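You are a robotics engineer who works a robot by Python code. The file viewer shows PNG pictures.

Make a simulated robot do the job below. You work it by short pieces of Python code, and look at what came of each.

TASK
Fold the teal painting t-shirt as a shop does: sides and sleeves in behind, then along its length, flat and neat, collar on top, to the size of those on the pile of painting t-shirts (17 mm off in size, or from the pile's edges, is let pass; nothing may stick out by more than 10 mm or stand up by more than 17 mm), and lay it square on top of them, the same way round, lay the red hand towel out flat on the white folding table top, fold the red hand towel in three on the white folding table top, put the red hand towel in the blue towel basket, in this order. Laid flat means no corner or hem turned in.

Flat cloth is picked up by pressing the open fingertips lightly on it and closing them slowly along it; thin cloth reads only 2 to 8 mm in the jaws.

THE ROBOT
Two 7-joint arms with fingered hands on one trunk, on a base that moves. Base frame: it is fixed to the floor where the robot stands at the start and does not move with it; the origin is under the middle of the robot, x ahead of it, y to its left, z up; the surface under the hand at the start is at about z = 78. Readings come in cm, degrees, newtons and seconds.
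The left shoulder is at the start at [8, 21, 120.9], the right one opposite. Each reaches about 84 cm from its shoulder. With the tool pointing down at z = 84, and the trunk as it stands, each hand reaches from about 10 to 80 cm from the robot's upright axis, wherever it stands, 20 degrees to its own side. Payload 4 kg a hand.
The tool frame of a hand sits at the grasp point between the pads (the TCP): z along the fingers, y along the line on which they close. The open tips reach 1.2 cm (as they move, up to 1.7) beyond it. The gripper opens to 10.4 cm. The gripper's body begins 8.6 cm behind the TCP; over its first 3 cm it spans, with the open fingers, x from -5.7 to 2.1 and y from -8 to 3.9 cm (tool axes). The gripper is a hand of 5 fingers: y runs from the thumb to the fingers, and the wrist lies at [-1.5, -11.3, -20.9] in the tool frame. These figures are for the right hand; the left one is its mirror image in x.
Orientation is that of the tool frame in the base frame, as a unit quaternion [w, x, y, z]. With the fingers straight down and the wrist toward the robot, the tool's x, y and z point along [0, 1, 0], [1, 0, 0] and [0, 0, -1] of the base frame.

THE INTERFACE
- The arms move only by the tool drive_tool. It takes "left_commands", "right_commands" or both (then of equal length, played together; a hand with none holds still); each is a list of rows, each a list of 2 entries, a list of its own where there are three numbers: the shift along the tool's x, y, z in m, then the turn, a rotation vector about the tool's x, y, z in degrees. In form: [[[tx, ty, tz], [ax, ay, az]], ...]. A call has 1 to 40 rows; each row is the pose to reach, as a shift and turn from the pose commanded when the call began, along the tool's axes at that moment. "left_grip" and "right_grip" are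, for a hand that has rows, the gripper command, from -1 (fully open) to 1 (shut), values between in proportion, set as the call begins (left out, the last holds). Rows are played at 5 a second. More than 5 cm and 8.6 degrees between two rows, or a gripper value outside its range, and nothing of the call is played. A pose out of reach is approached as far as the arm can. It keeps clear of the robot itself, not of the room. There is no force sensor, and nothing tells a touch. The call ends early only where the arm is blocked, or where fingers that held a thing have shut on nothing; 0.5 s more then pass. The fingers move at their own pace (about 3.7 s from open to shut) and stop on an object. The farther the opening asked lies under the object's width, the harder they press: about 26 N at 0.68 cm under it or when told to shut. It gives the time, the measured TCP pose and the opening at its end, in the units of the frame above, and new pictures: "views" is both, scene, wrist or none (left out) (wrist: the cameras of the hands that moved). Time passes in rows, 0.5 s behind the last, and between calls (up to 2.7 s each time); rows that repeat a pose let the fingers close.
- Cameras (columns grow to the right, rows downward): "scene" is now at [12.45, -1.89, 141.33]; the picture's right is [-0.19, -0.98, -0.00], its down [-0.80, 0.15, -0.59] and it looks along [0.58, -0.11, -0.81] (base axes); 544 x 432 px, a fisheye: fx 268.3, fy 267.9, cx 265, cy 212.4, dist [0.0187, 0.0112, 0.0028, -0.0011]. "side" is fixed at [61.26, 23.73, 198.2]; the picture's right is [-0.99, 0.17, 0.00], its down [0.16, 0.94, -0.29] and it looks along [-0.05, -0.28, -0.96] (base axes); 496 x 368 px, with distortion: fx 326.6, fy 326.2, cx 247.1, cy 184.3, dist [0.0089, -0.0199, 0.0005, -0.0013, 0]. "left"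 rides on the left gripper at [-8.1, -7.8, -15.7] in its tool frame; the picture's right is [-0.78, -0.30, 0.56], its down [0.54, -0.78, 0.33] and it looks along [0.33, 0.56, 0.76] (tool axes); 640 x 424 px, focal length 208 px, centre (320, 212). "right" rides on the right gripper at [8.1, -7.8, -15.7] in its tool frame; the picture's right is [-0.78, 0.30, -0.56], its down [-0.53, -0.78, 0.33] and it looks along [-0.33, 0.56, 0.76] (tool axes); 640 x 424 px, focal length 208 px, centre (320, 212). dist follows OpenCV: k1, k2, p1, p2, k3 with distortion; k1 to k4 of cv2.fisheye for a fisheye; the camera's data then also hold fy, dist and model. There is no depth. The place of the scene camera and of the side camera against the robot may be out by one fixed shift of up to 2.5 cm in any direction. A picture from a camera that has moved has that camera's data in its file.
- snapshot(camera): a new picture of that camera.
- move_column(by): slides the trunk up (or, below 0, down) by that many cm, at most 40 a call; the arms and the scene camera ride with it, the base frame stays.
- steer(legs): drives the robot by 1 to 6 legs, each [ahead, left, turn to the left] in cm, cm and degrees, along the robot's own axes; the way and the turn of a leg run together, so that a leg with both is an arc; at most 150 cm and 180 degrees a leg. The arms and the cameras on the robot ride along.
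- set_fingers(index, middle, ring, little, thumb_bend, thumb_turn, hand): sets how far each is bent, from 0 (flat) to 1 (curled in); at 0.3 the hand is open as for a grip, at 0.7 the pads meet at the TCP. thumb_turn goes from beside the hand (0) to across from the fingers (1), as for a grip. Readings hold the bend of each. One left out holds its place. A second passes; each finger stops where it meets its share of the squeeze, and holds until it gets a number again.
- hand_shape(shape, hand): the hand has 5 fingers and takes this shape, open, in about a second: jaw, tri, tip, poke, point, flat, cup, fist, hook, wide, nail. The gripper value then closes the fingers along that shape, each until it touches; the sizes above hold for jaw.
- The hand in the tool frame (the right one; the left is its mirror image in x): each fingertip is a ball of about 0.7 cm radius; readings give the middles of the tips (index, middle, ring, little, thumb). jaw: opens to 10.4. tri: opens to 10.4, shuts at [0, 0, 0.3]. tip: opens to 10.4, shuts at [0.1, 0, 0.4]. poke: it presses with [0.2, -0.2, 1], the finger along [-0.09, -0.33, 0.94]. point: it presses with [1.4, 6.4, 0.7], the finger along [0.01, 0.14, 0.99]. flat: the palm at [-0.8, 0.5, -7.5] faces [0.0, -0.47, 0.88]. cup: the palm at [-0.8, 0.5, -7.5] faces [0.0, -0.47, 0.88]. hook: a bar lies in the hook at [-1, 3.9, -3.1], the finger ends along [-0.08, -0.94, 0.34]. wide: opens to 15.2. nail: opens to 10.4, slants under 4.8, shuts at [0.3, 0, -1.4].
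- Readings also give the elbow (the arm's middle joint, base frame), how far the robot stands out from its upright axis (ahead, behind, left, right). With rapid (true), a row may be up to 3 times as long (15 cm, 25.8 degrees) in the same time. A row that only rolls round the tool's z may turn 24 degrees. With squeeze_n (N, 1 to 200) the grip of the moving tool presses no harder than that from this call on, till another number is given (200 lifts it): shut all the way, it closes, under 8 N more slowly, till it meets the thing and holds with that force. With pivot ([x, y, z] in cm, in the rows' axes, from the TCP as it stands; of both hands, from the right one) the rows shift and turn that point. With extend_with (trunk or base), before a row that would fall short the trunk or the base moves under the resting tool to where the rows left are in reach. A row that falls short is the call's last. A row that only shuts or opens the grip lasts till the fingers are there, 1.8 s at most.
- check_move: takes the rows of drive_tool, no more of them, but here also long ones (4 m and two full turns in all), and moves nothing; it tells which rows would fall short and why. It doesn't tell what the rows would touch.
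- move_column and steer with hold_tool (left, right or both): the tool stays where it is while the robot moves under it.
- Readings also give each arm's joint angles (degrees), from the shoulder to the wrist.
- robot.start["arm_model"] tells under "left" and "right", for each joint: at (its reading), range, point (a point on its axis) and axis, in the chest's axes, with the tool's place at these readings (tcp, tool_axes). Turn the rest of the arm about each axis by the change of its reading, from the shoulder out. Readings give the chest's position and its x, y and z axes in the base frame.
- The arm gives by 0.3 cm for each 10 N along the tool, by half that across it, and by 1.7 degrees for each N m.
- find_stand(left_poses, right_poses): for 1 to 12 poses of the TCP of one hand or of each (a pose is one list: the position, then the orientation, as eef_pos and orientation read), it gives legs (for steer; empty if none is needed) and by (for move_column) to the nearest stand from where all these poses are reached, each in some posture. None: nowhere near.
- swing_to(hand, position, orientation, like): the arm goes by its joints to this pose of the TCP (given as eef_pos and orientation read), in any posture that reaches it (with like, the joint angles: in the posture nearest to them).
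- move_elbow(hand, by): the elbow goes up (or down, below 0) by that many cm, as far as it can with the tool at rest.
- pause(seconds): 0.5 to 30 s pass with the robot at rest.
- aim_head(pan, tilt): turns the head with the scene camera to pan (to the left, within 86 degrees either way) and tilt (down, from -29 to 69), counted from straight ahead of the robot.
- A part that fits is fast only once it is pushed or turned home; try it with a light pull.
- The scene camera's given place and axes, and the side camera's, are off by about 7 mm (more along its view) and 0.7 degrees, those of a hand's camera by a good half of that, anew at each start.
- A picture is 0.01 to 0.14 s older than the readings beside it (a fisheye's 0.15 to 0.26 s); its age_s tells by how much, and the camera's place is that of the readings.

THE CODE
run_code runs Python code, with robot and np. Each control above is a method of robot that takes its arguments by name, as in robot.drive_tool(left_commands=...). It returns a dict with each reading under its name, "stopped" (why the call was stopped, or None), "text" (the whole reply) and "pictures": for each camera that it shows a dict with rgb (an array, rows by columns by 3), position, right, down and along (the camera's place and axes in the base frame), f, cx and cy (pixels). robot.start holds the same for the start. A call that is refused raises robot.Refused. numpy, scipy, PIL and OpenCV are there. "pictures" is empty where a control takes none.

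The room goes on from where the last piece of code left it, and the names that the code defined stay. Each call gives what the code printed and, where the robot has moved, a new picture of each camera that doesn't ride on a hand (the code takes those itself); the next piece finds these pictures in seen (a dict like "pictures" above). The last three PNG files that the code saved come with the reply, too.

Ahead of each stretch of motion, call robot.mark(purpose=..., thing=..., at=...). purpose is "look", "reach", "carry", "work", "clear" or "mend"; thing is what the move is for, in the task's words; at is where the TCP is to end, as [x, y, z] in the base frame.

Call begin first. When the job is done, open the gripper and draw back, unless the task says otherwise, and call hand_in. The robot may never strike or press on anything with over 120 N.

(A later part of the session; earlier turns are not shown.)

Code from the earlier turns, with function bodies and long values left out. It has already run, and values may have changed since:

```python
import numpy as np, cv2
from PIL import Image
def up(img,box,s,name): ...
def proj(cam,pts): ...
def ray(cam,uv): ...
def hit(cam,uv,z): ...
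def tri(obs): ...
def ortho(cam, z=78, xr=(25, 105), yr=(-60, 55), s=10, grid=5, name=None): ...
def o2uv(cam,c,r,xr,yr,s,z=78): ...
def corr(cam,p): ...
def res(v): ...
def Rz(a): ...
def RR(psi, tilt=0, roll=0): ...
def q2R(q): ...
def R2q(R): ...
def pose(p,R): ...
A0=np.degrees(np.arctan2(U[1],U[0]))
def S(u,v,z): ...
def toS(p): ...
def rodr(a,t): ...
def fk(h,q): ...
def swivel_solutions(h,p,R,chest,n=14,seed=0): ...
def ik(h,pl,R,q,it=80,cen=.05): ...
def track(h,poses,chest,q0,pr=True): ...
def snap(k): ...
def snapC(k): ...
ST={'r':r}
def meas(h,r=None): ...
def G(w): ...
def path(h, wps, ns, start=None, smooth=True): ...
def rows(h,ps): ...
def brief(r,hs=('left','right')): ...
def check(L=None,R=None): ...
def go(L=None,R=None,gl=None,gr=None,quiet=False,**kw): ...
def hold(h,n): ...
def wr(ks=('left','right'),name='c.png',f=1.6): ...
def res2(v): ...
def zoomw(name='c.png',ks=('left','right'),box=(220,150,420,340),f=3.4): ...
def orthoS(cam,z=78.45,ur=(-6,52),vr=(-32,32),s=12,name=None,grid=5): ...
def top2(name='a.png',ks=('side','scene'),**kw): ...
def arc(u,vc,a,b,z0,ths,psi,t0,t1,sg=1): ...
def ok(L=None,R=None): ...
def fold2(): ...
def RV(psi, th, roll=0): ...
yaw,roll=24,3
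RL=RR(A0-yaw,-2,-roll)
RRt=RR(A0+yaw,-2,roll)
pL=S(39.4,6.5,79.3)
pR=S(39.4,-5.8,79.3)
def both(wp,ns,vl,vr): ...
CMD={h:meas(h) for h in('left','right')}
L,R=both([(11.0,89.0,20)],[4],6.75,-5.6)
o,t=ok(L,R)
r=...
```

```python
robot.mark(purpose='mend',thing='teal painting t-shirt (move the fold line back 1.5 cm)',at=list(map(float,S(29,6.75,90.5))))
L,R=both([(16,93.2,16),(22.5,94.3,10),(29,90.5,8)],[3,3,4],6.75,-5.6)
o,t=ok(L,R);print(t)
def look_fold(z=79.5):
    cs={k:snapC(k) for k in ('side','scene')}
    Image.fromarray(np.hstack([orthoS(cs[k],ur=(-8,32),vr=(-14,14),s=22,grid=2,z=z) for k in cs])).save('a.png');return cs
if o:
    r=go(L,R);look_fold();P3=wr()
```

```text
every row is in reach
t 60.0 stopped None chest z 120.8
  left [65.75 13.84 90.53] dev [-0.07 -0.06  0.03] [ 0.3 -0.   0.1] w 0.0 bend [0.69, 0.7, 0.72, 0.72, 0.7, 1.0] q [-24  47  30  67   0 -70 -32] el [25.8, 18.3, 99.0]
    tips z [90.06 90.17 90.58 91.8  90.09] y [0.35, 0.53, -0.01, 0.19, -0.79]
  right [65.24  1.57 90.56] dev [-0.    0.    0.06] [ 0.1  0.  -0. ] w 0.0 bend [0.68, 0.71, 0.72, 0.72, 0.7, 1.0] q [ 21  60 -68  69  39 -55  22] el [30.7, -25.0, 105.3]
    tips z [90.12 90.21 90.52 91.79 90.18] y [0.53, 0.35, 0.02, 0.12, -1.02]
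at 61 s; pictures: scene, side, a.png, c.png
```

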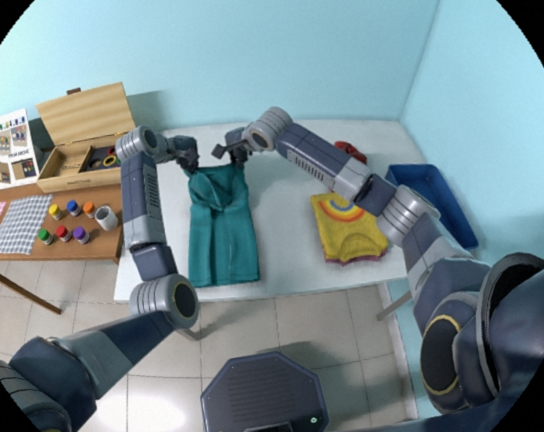

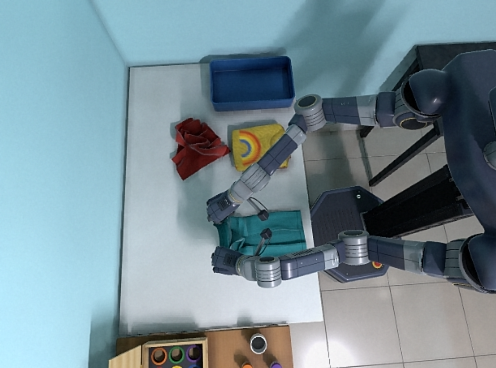

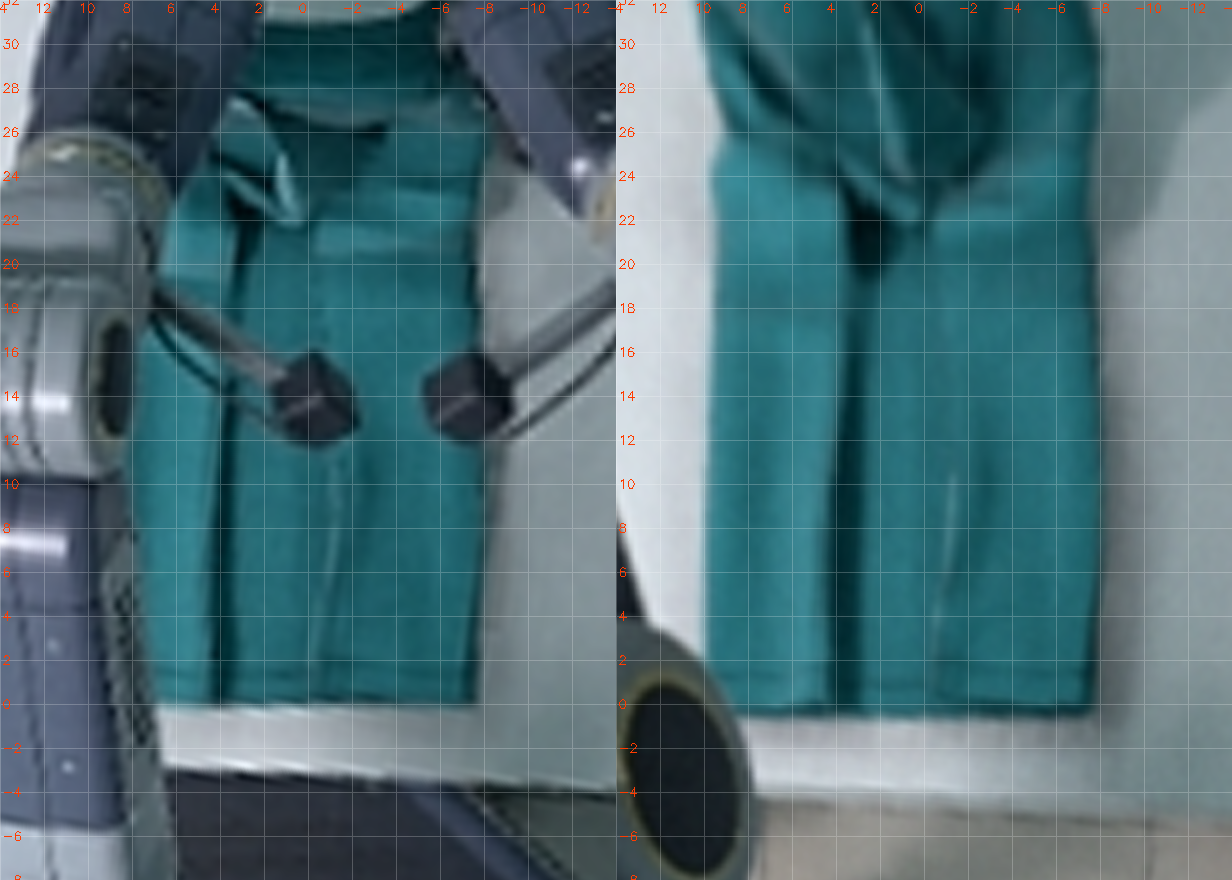

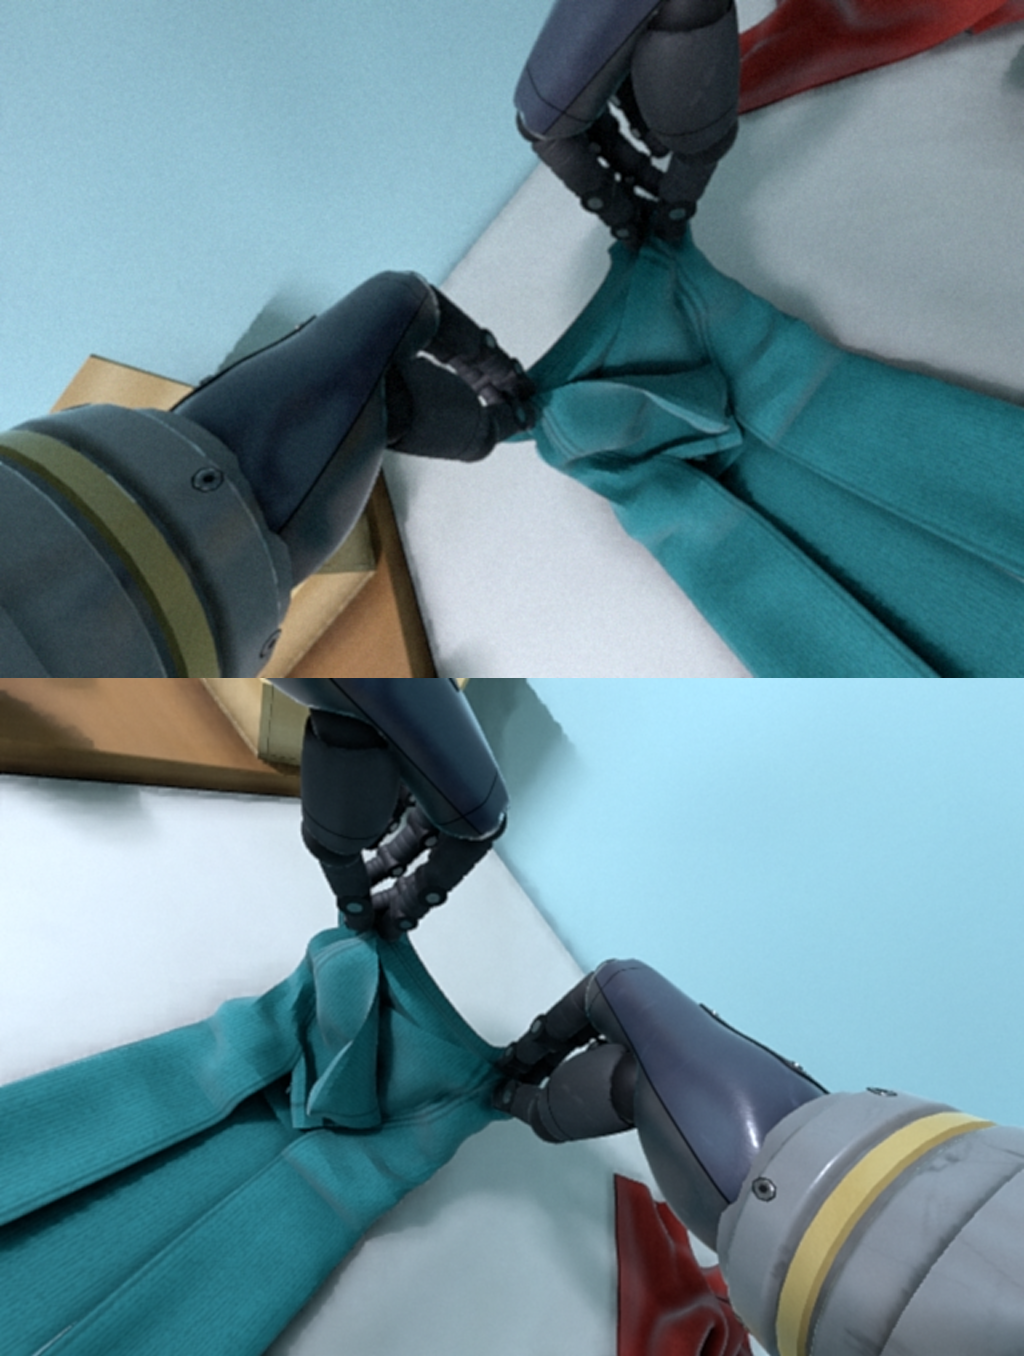

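```python
up(P3['left']['rgb'],(300,130,560,380),4.2,'b.png');up(P3['right']['rgb'],(90,130,350,380),4.2,'c.png')
sc=snapC('scene');up(sc['rgb'],(175,150,275,295),7,'a.png')
```

```text
at 61 s; pictures: b.png, c.png, a.png
```

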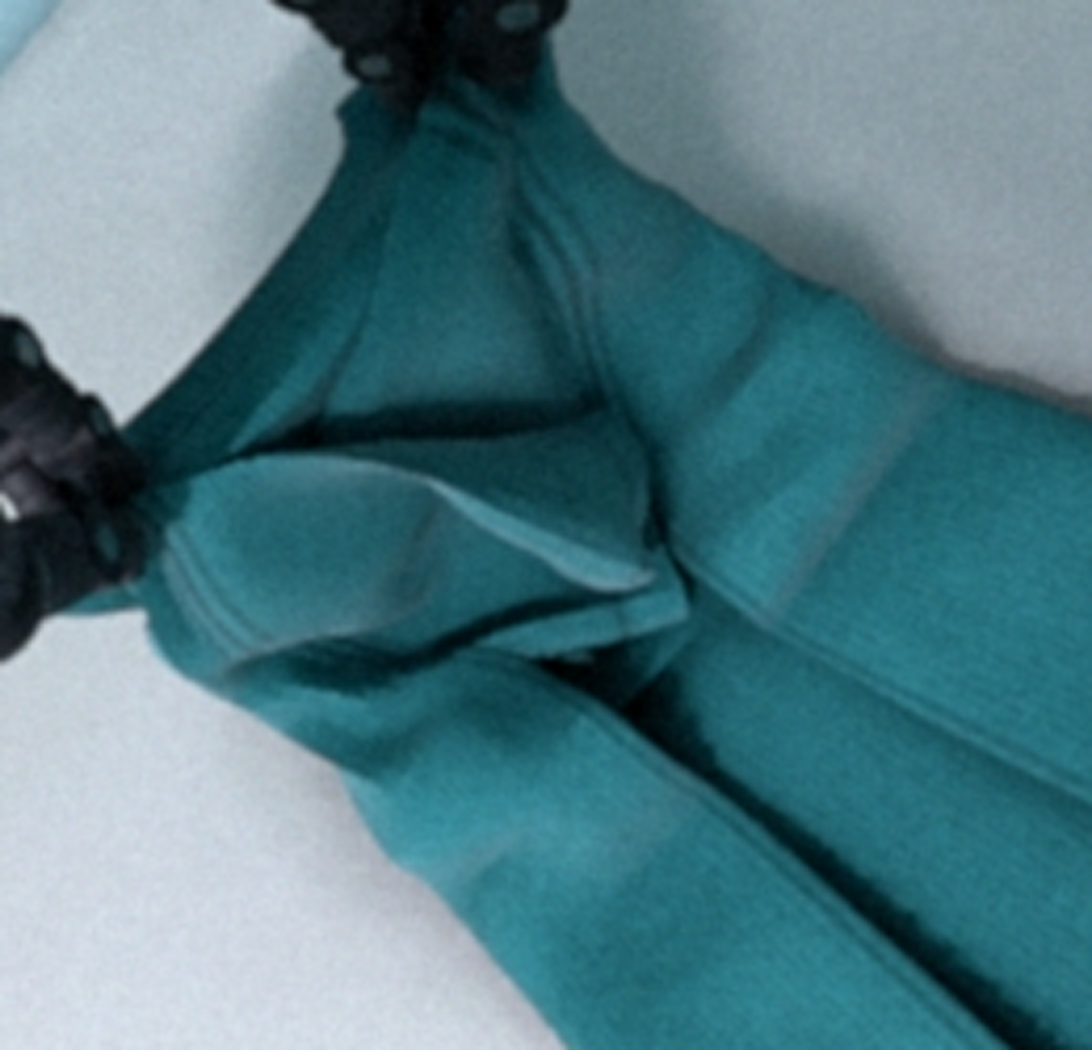

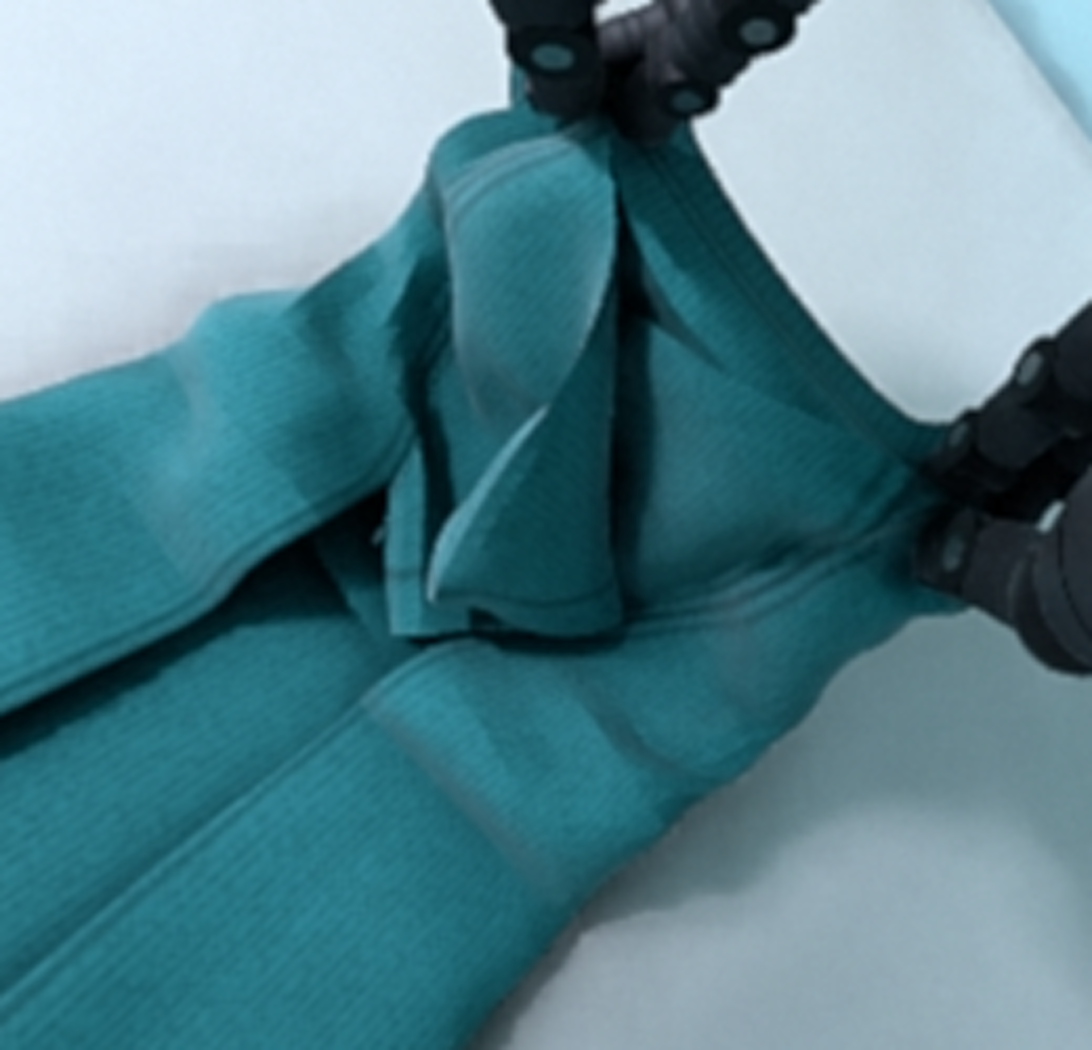

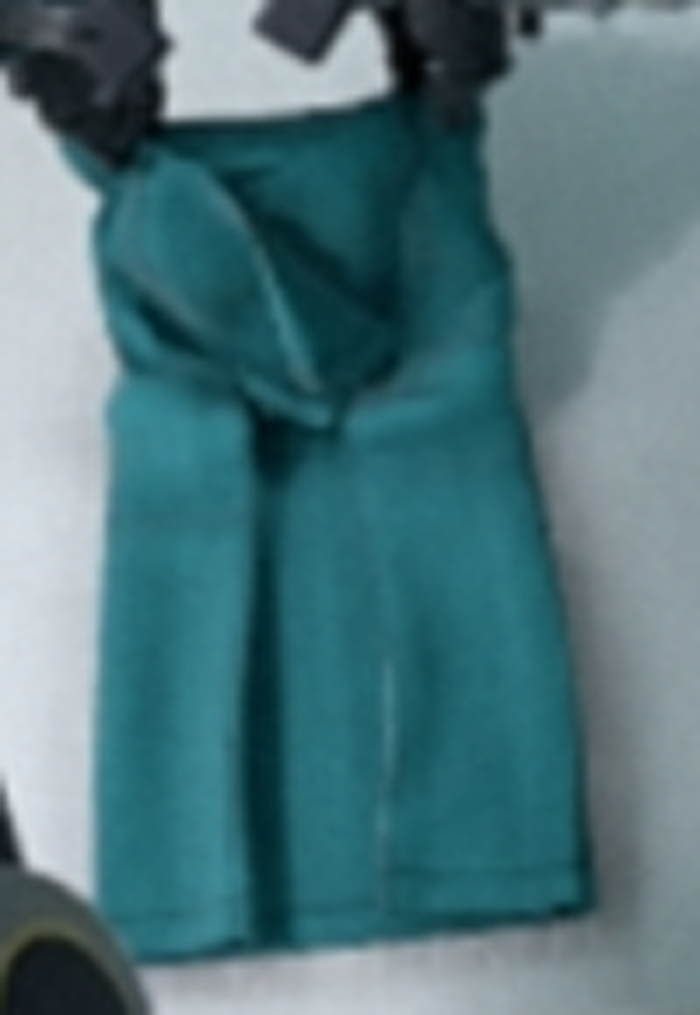

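```python
robot.mark(purpose='mend',thing='teal painting t-shirt (let the left sleeve fall flat again)',at=list(map(float,S(38,6.75,82))))
for th in (14,20,26,32):
    L,R=both([(34,87,8+.6*(th-8)),(37.8,82,th)],[4,4],6.75,-5.6)
    o,t=ok(L,R);print(th,t[:200])
    if o: break
if o:
    r=go(L,R);P3=wr();_=top2(s=16,vr=(-20,20),ur=(-6,48),z=78.8)
```

```text
14 every row is in reach
t 63.7 stopped None chest z 120.83
  left [74.6  13.46 81.98] dev [-0.01 -0.03 -0.02] [-0.2  0.1  0.1] w 0.0 bend [0.69, 0.7, 0.72, 0.72, 0.7, 1.0] q [-14  57  30  28   5 -38 -43] el [30.5, 20.9, 102.9]
    tips z [81.53 81.6  82.12 83.39 81.47] y [0.35, 0.51, -0.01, 0.19, -0.79]
  right [74.13  1.15 82.  ] dev [ 0.1  -0.01  0.  ] [-0.2  0.2  0.1] w 0.0 bend [0.68, 0.71, 0.72, 0.72, 0.7, 1.0] q [  6  61 -66  32  48 -28   6] el [32.99, -18.5, 105.8]
    tips z [81.59 81.75 82.09 83.42 81.53] y [0.53, 0.35, 0.02, 0.12, -1.02]
at 64 s; pictures: scene, side, c.png, a.png
```

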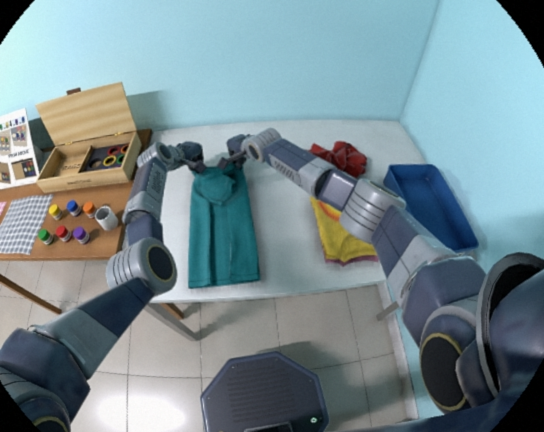

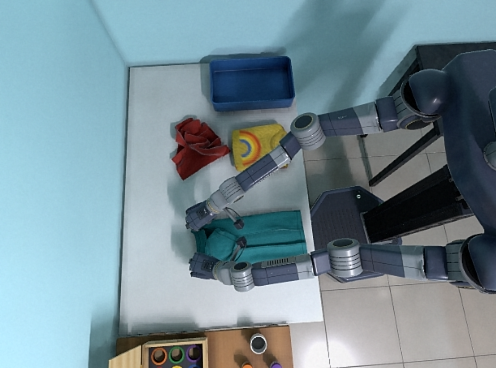

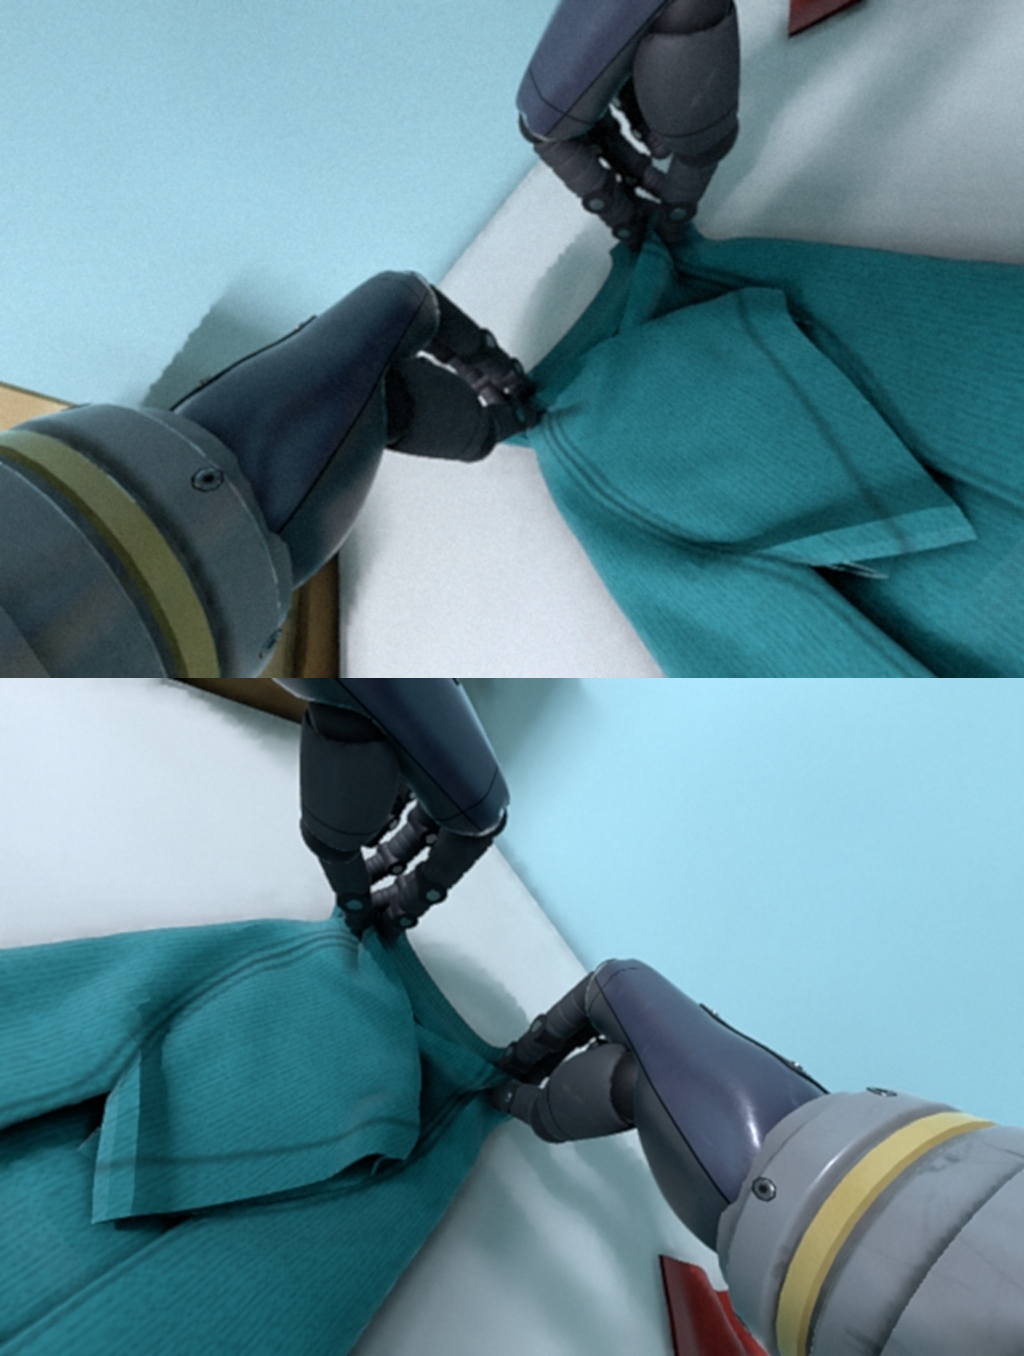

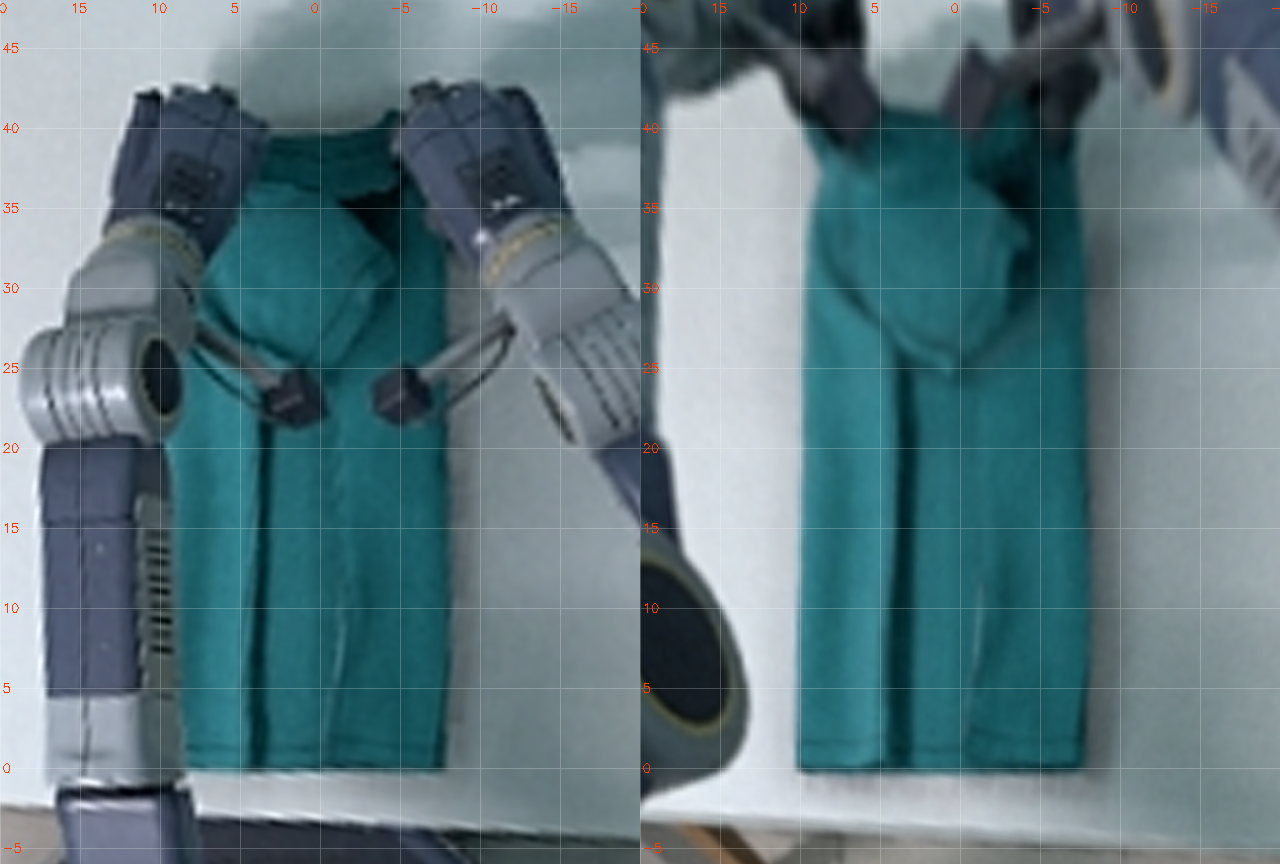

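```python
robot.mark(purpose='work',thing='teal painting t-shirt (fold along its length)',at=list(map(float,S(7,6.75,82.5))))
L,R=both([(33.5,86.3,12),(28,88.6,14),(21.5,89,18),(15,88.3,22)],[3,3,3,4],6.8,-5.55)
o,t=ok(L,R);print(t[:200])
if o:
    r=go(L,R);look_fold();P3=wr()
```

```text
every row is in reach
t 67.0 stopped None chest z 120.84
  left [51.79 14.47 88.32] dev [-0.04 -0.14  0.02] [ 0.1 -0.1  0. ] w 0.0 bend [0.69, 0.7, 0.72, 0.72, 0.7, 1.0] q [-40   8  31 106  10 -57 -24] el [8.7, 25.5, 90.9]
    tips z [87.89 88.29 88.63 89.97 87.73] y [0.35, 0.54, -0.01, 0.19, -0.79]
  right [51.26  2.27 88.38] dev [ 0.   -0.    0.08] [ 0.2  0.1 -0.3] w 0.0 bend [0.67, 0.71, 0.72, 0.72, 0.7, 1.0] q [ 46  32 -88 105  -1 -57  33] el [17.0, -26.8, 95.3]
    tips z [88.03 88.25 88.62 89.98 87.8 ] y [0.53, 0.35, 0.02, 0.12, -1.02]
at 67 s; pictures: scene, side, a.png, c.png
```

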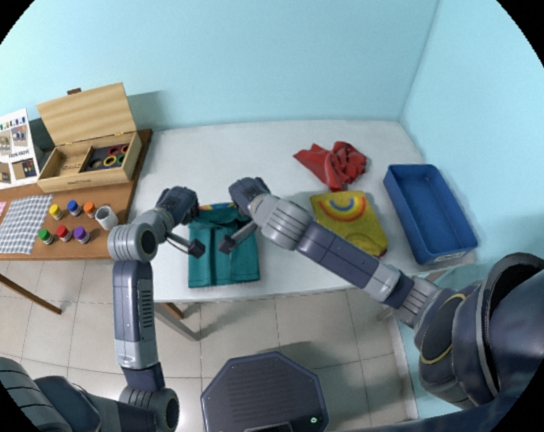

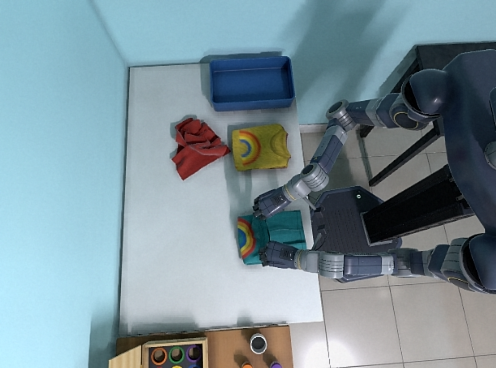

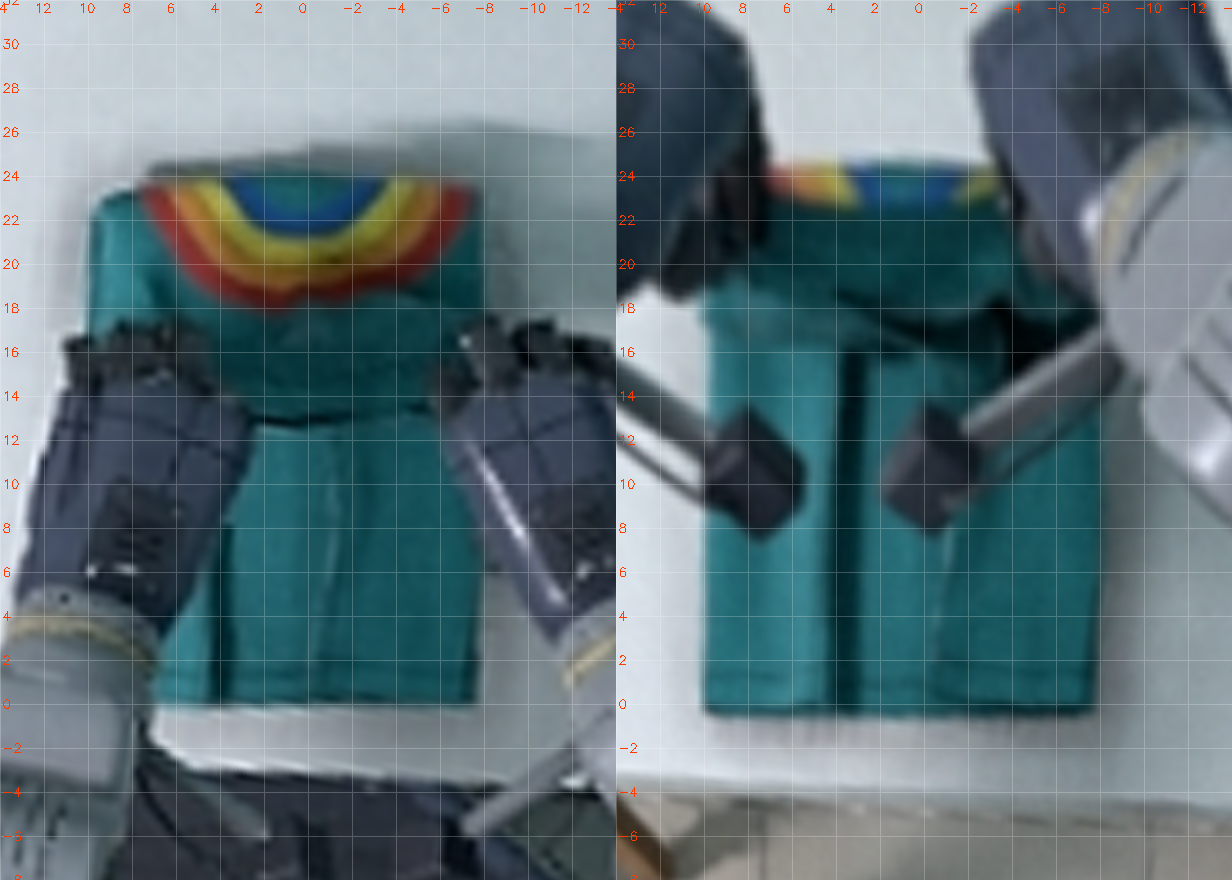

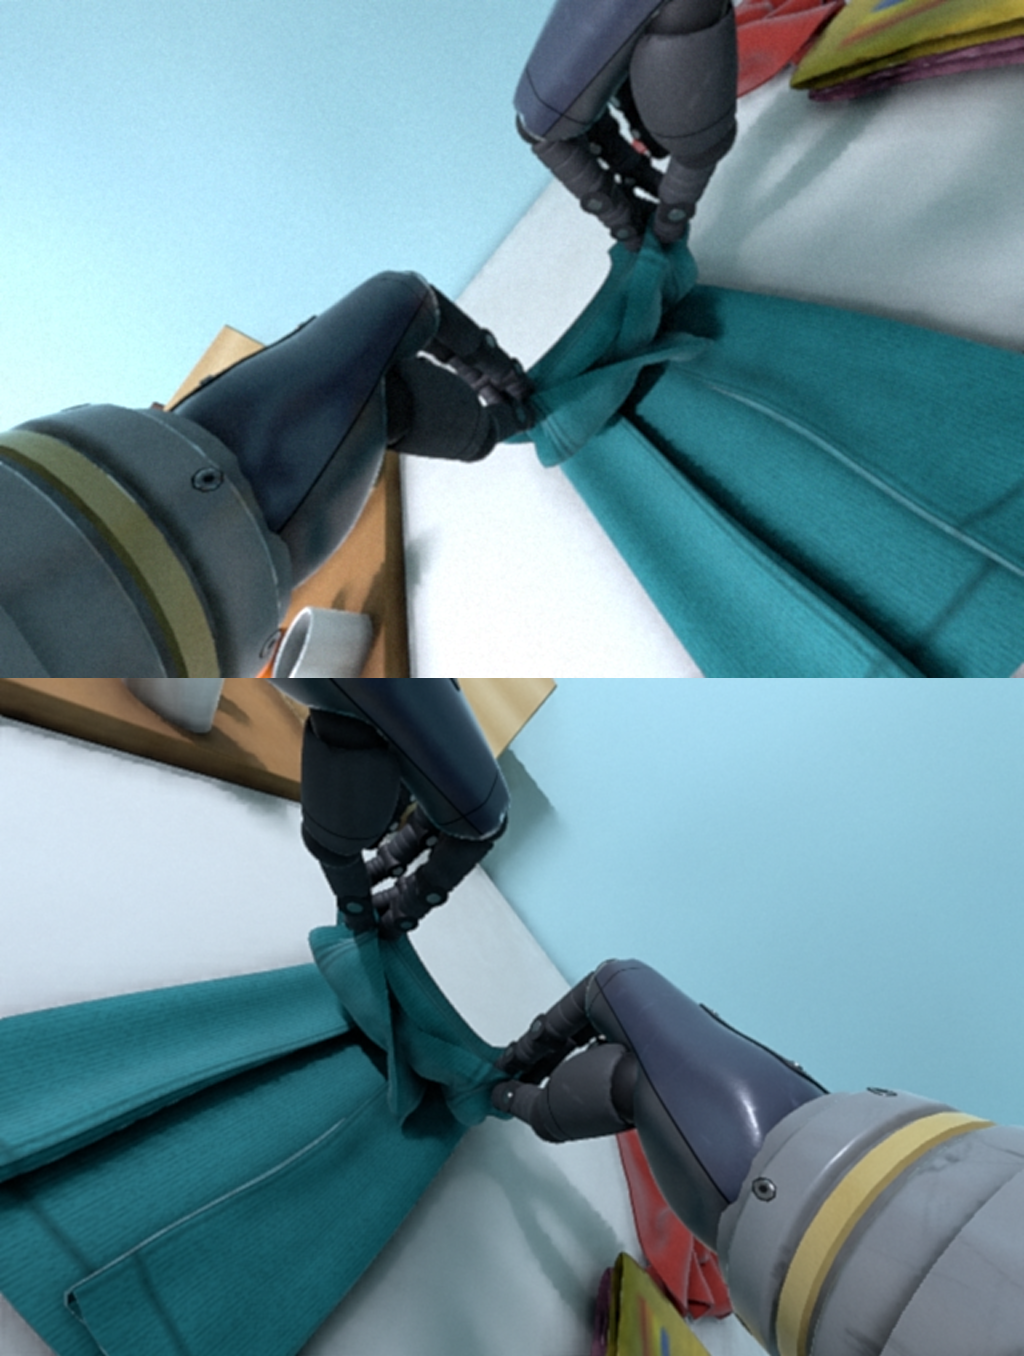

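```python
L,R=both([(11.5,86.5,27),(8.8,84.2,32)],[3,3],6.85,-5.5)
o,t=ok(L,R);print(t[:200])
if o:
    r=go(L,R);look_fold();P3=wr()
```

```text
every row is in reach
t 68.8 stopped None chest z 120.89
  left [45.56 14.91 84.25] dev [-0.08 -0.04  0.05] [ 0.1 -0.1 -0. ] w 0.0 bend [0.69, 0.7, 0.72, 0.72, 0.7, 1.0] q [-45 -17  23 110   1 -28  -5] el [-0.4, 34.6, 92.7]
    tips z [83.98 84.39 84.75 86.12 83.57] y [0.5, 0.54, -0.01, 0.19, -0.79]
  right [45.03  2.56 84.24] dev [-0.04 -0.05  0.04] [-0.2  0.3 -0.3] w 0.0 bend [0.67, 0.71, 0.72, 0.72, 0.7, 1.0] q [  78   25 -129  108  -35  -46   52] el [8.8, -28.1, 94.3]
    tips z [83.96 84.27 84.68 86.07 83.53] y [0.53, 0.35, 0.02, 0.12, -1.02]
at 69 s; pictures: scene, side, a.png, c.png
```

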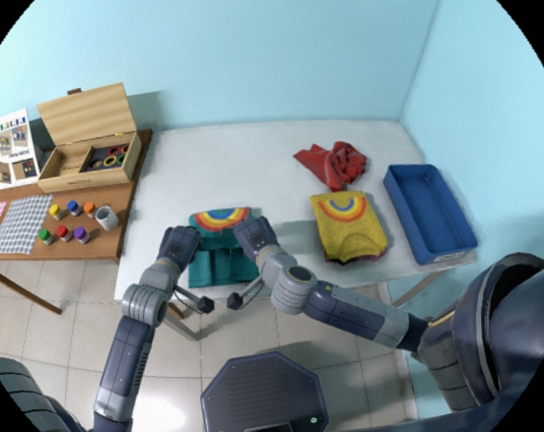

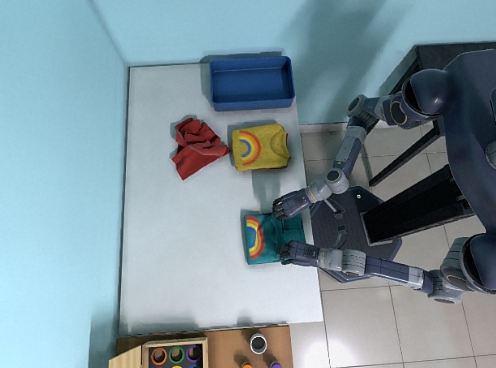

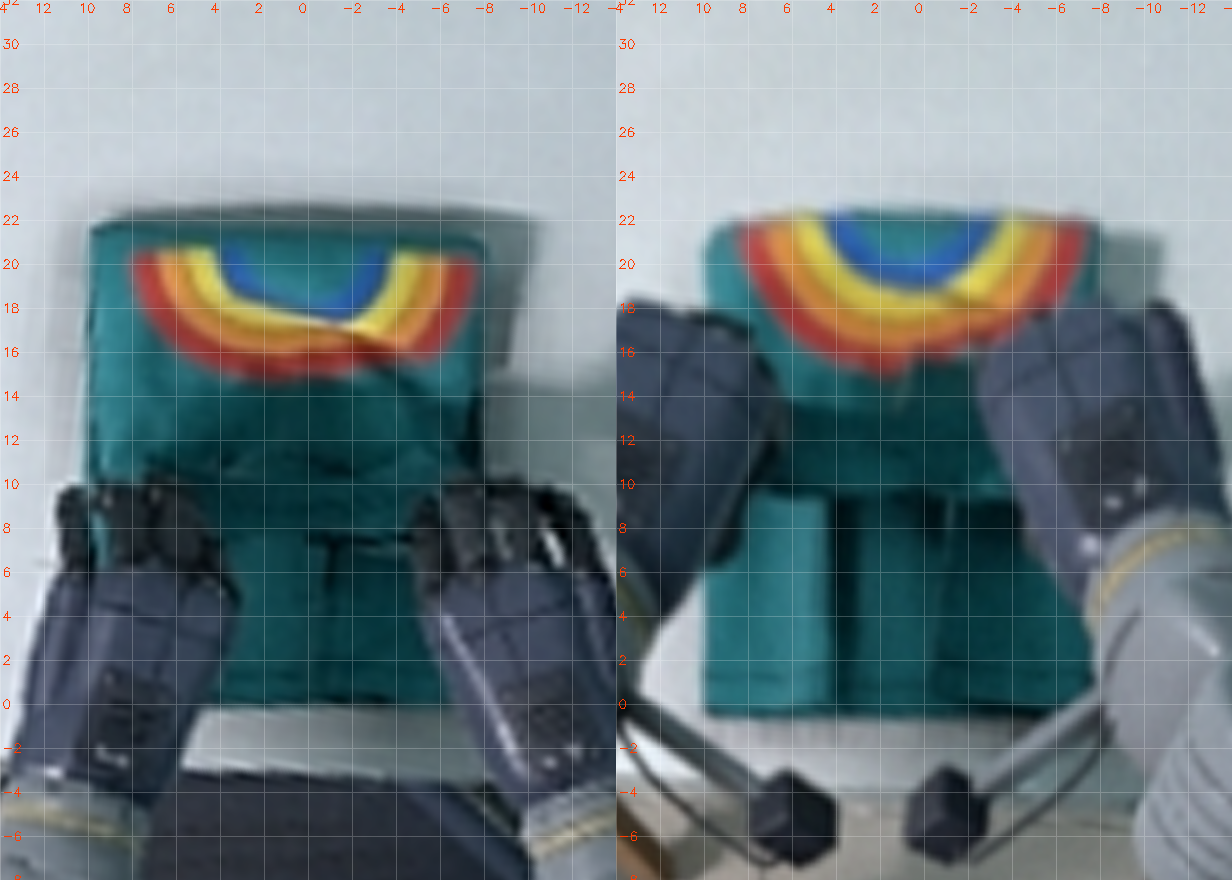

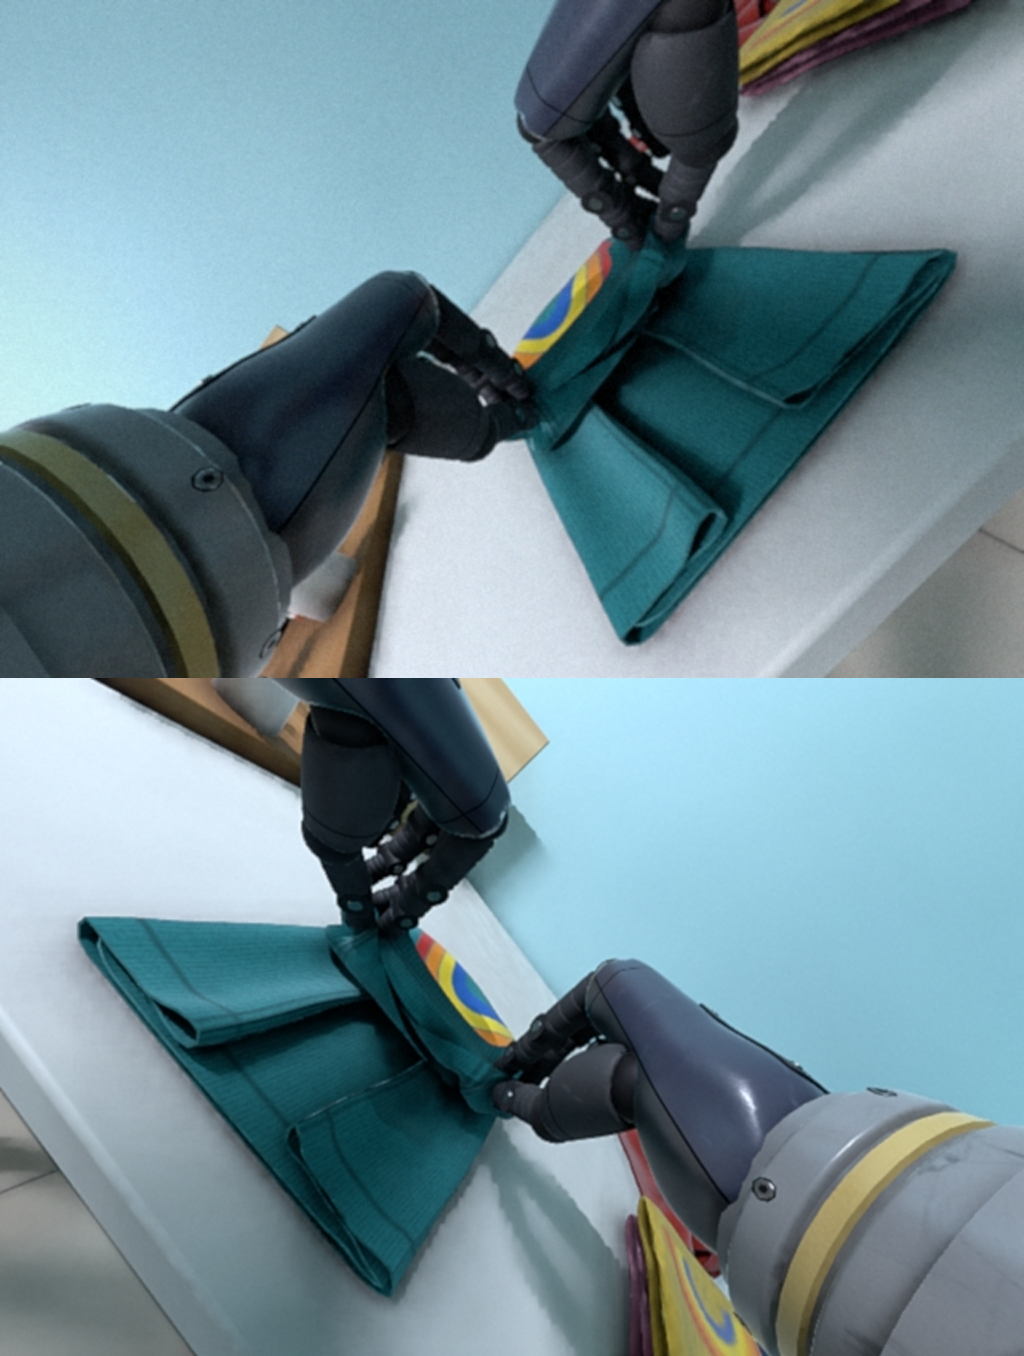

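```python
L=path('left',[(S(5.5,6.9,82.3),RV(A0-yaw,36,-roll))],[5]);R=path('right',[(S(5.7,-5.45,82.3),RV(A0+yaw,36,roll))],[5])
o,t=ok(L,R);print(t[:200])
if o:
    r=go(L,R);look_fold(80);P3=wr()
```

```text
every row is in reach
t 70.9 stopped None chest z 120.89
  left [42.37 15.08 82.31] dev [ 0.02 -0.07  0.01] [-0.  -0.1 -0.1] w 0.0 bend [0.69, 0.7, 0.72, 0.72, 0.7, 1.0] q [-34 -24  10 109 -12 -15   5] el [-4.5, 35.5, 94.4]
    tips z [82.07 82.52 82.87 84.25 81.6 ] y [0.5, 0.54, -0.01, 0.19, -0.79]
  right [42.02  2.7  82.34] dev [ 0.05 -0.1   0.04] [-0.2  0.   0.1] w 0.0 bend [0.67, 0.71, 0.72, 0.72, 0.7, 1.0] q [  79   30 -142  107  -52  -49   71] el [9.3, -30.6, 95.8]
    tips z [82.09 82.44 82.86 84.24 81.57] y [0.53, 0.35, 0.02, 0.12, -0.89]
at 71 s; pictures: scene, side, a.png, c.png
```

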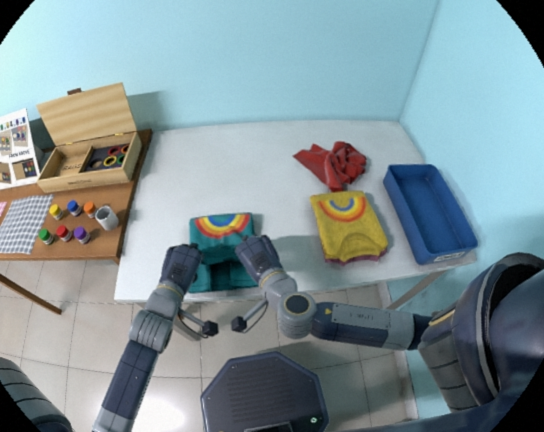

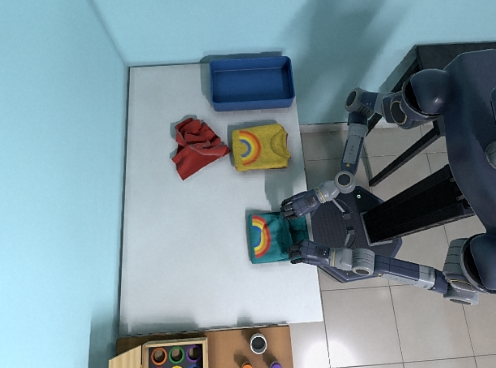

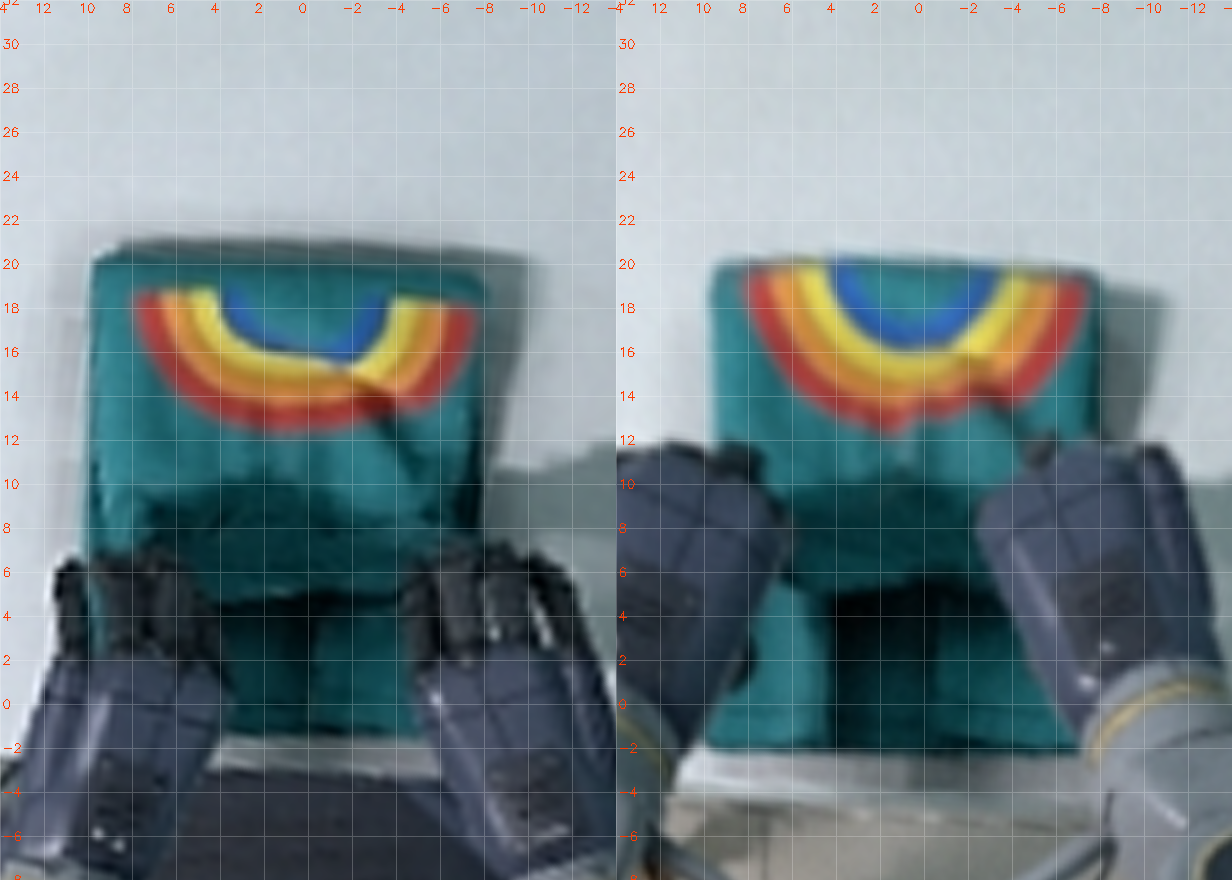

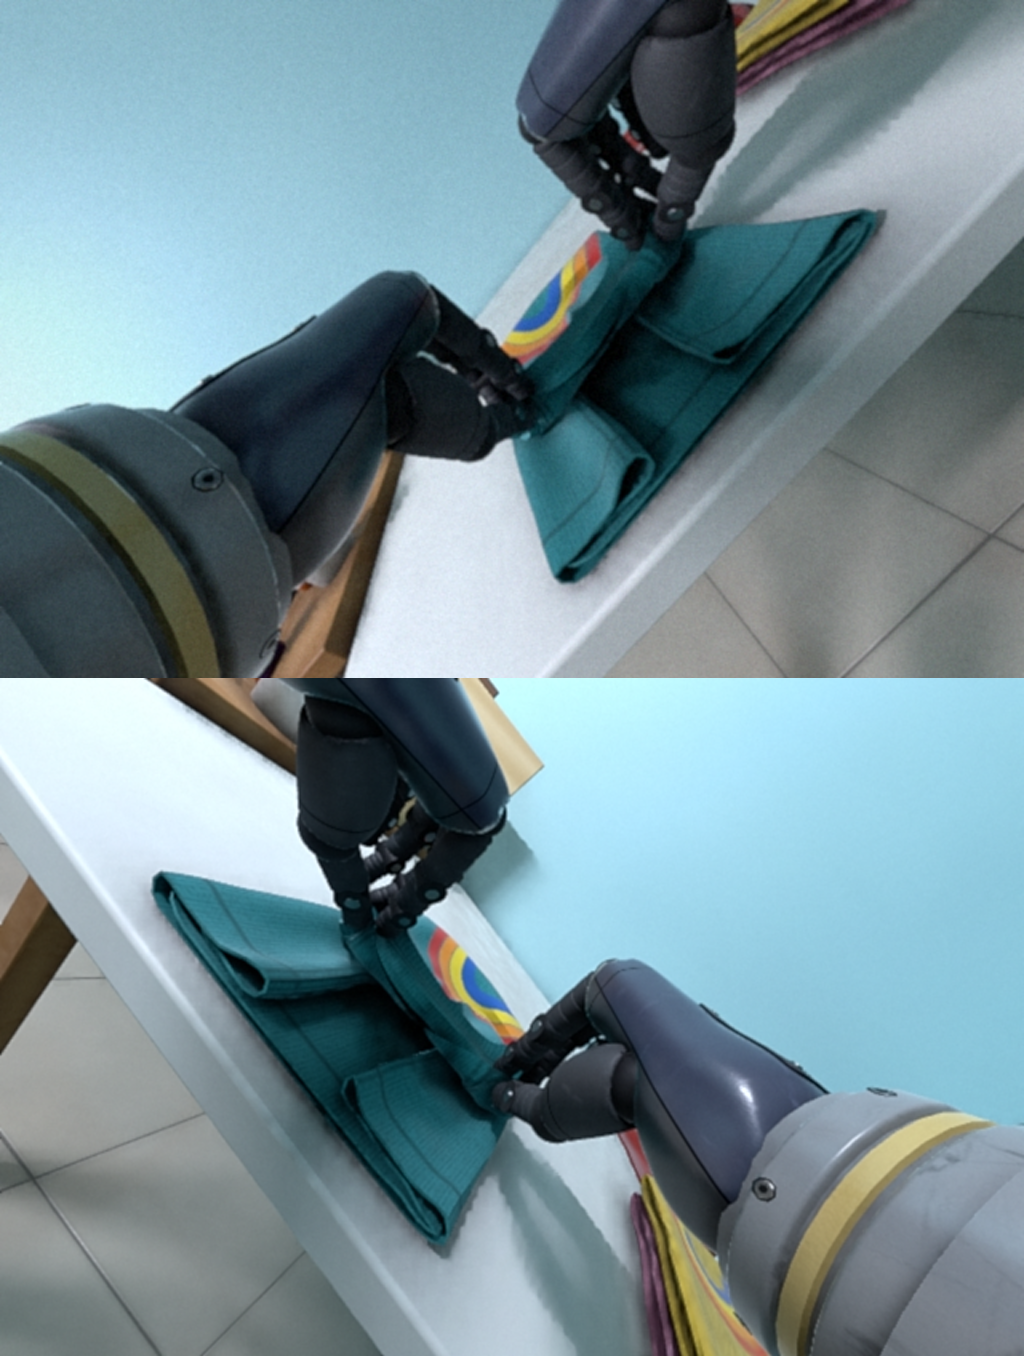

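```python
L=path('left',[(S(6.6,6.9,86),RV(A0-yaw,30,-roll)),(S(7.4,6.9,88.8),RV(A0-yaw,24,-roll))],[3,3]);R=path('right',[(S(6.9,-5.45,86),RV(A0+yaw,30,roll)),(S(7.7,-5.45,88.8),RV(A0+yaw,24,roll))],[3,3])
o,t=ok(L,R);print(t[:200])
if o:
    r=go(L,R);look_fold(79.5);P3=wr()
```

```text
every row is in reach
t 72.7 stopped None chest z 120.82
  left [44.22 14.97 88.87] dev [-0.03 -0.09  0.07] [-0.1 -0.1 -0.1] w 0.0 bend [0.69, 0.7, 0.72, 0.72, 0.7, 1.0] q [-44 -10  27 120   8 -51 -10] el [1.7, 32.3, 91.6]
    tips z [88.56 88.76 89.21 90.55 88.26] y [0.5, 0.49, -0.01, 0.19, -0.79]
  right [44.04  2.67 88.89] dev [ 0.07 -0.04  0.09] [ 0.1 -0.   0.3] w 0.0 bend [0.67, 0.71, 0.72, 0.72, 0.7, 1.0] q [  66   26 -112  118  -14  -60   37] el [11.5, -27.6, 94.3]
    tips z [88.55 88.79 89.17 90.54 88.33] y [0.53, 0.35, 0.02, 0.12, -1.01]
at 73 s; pictures: scene, side, a.png, c.png
```

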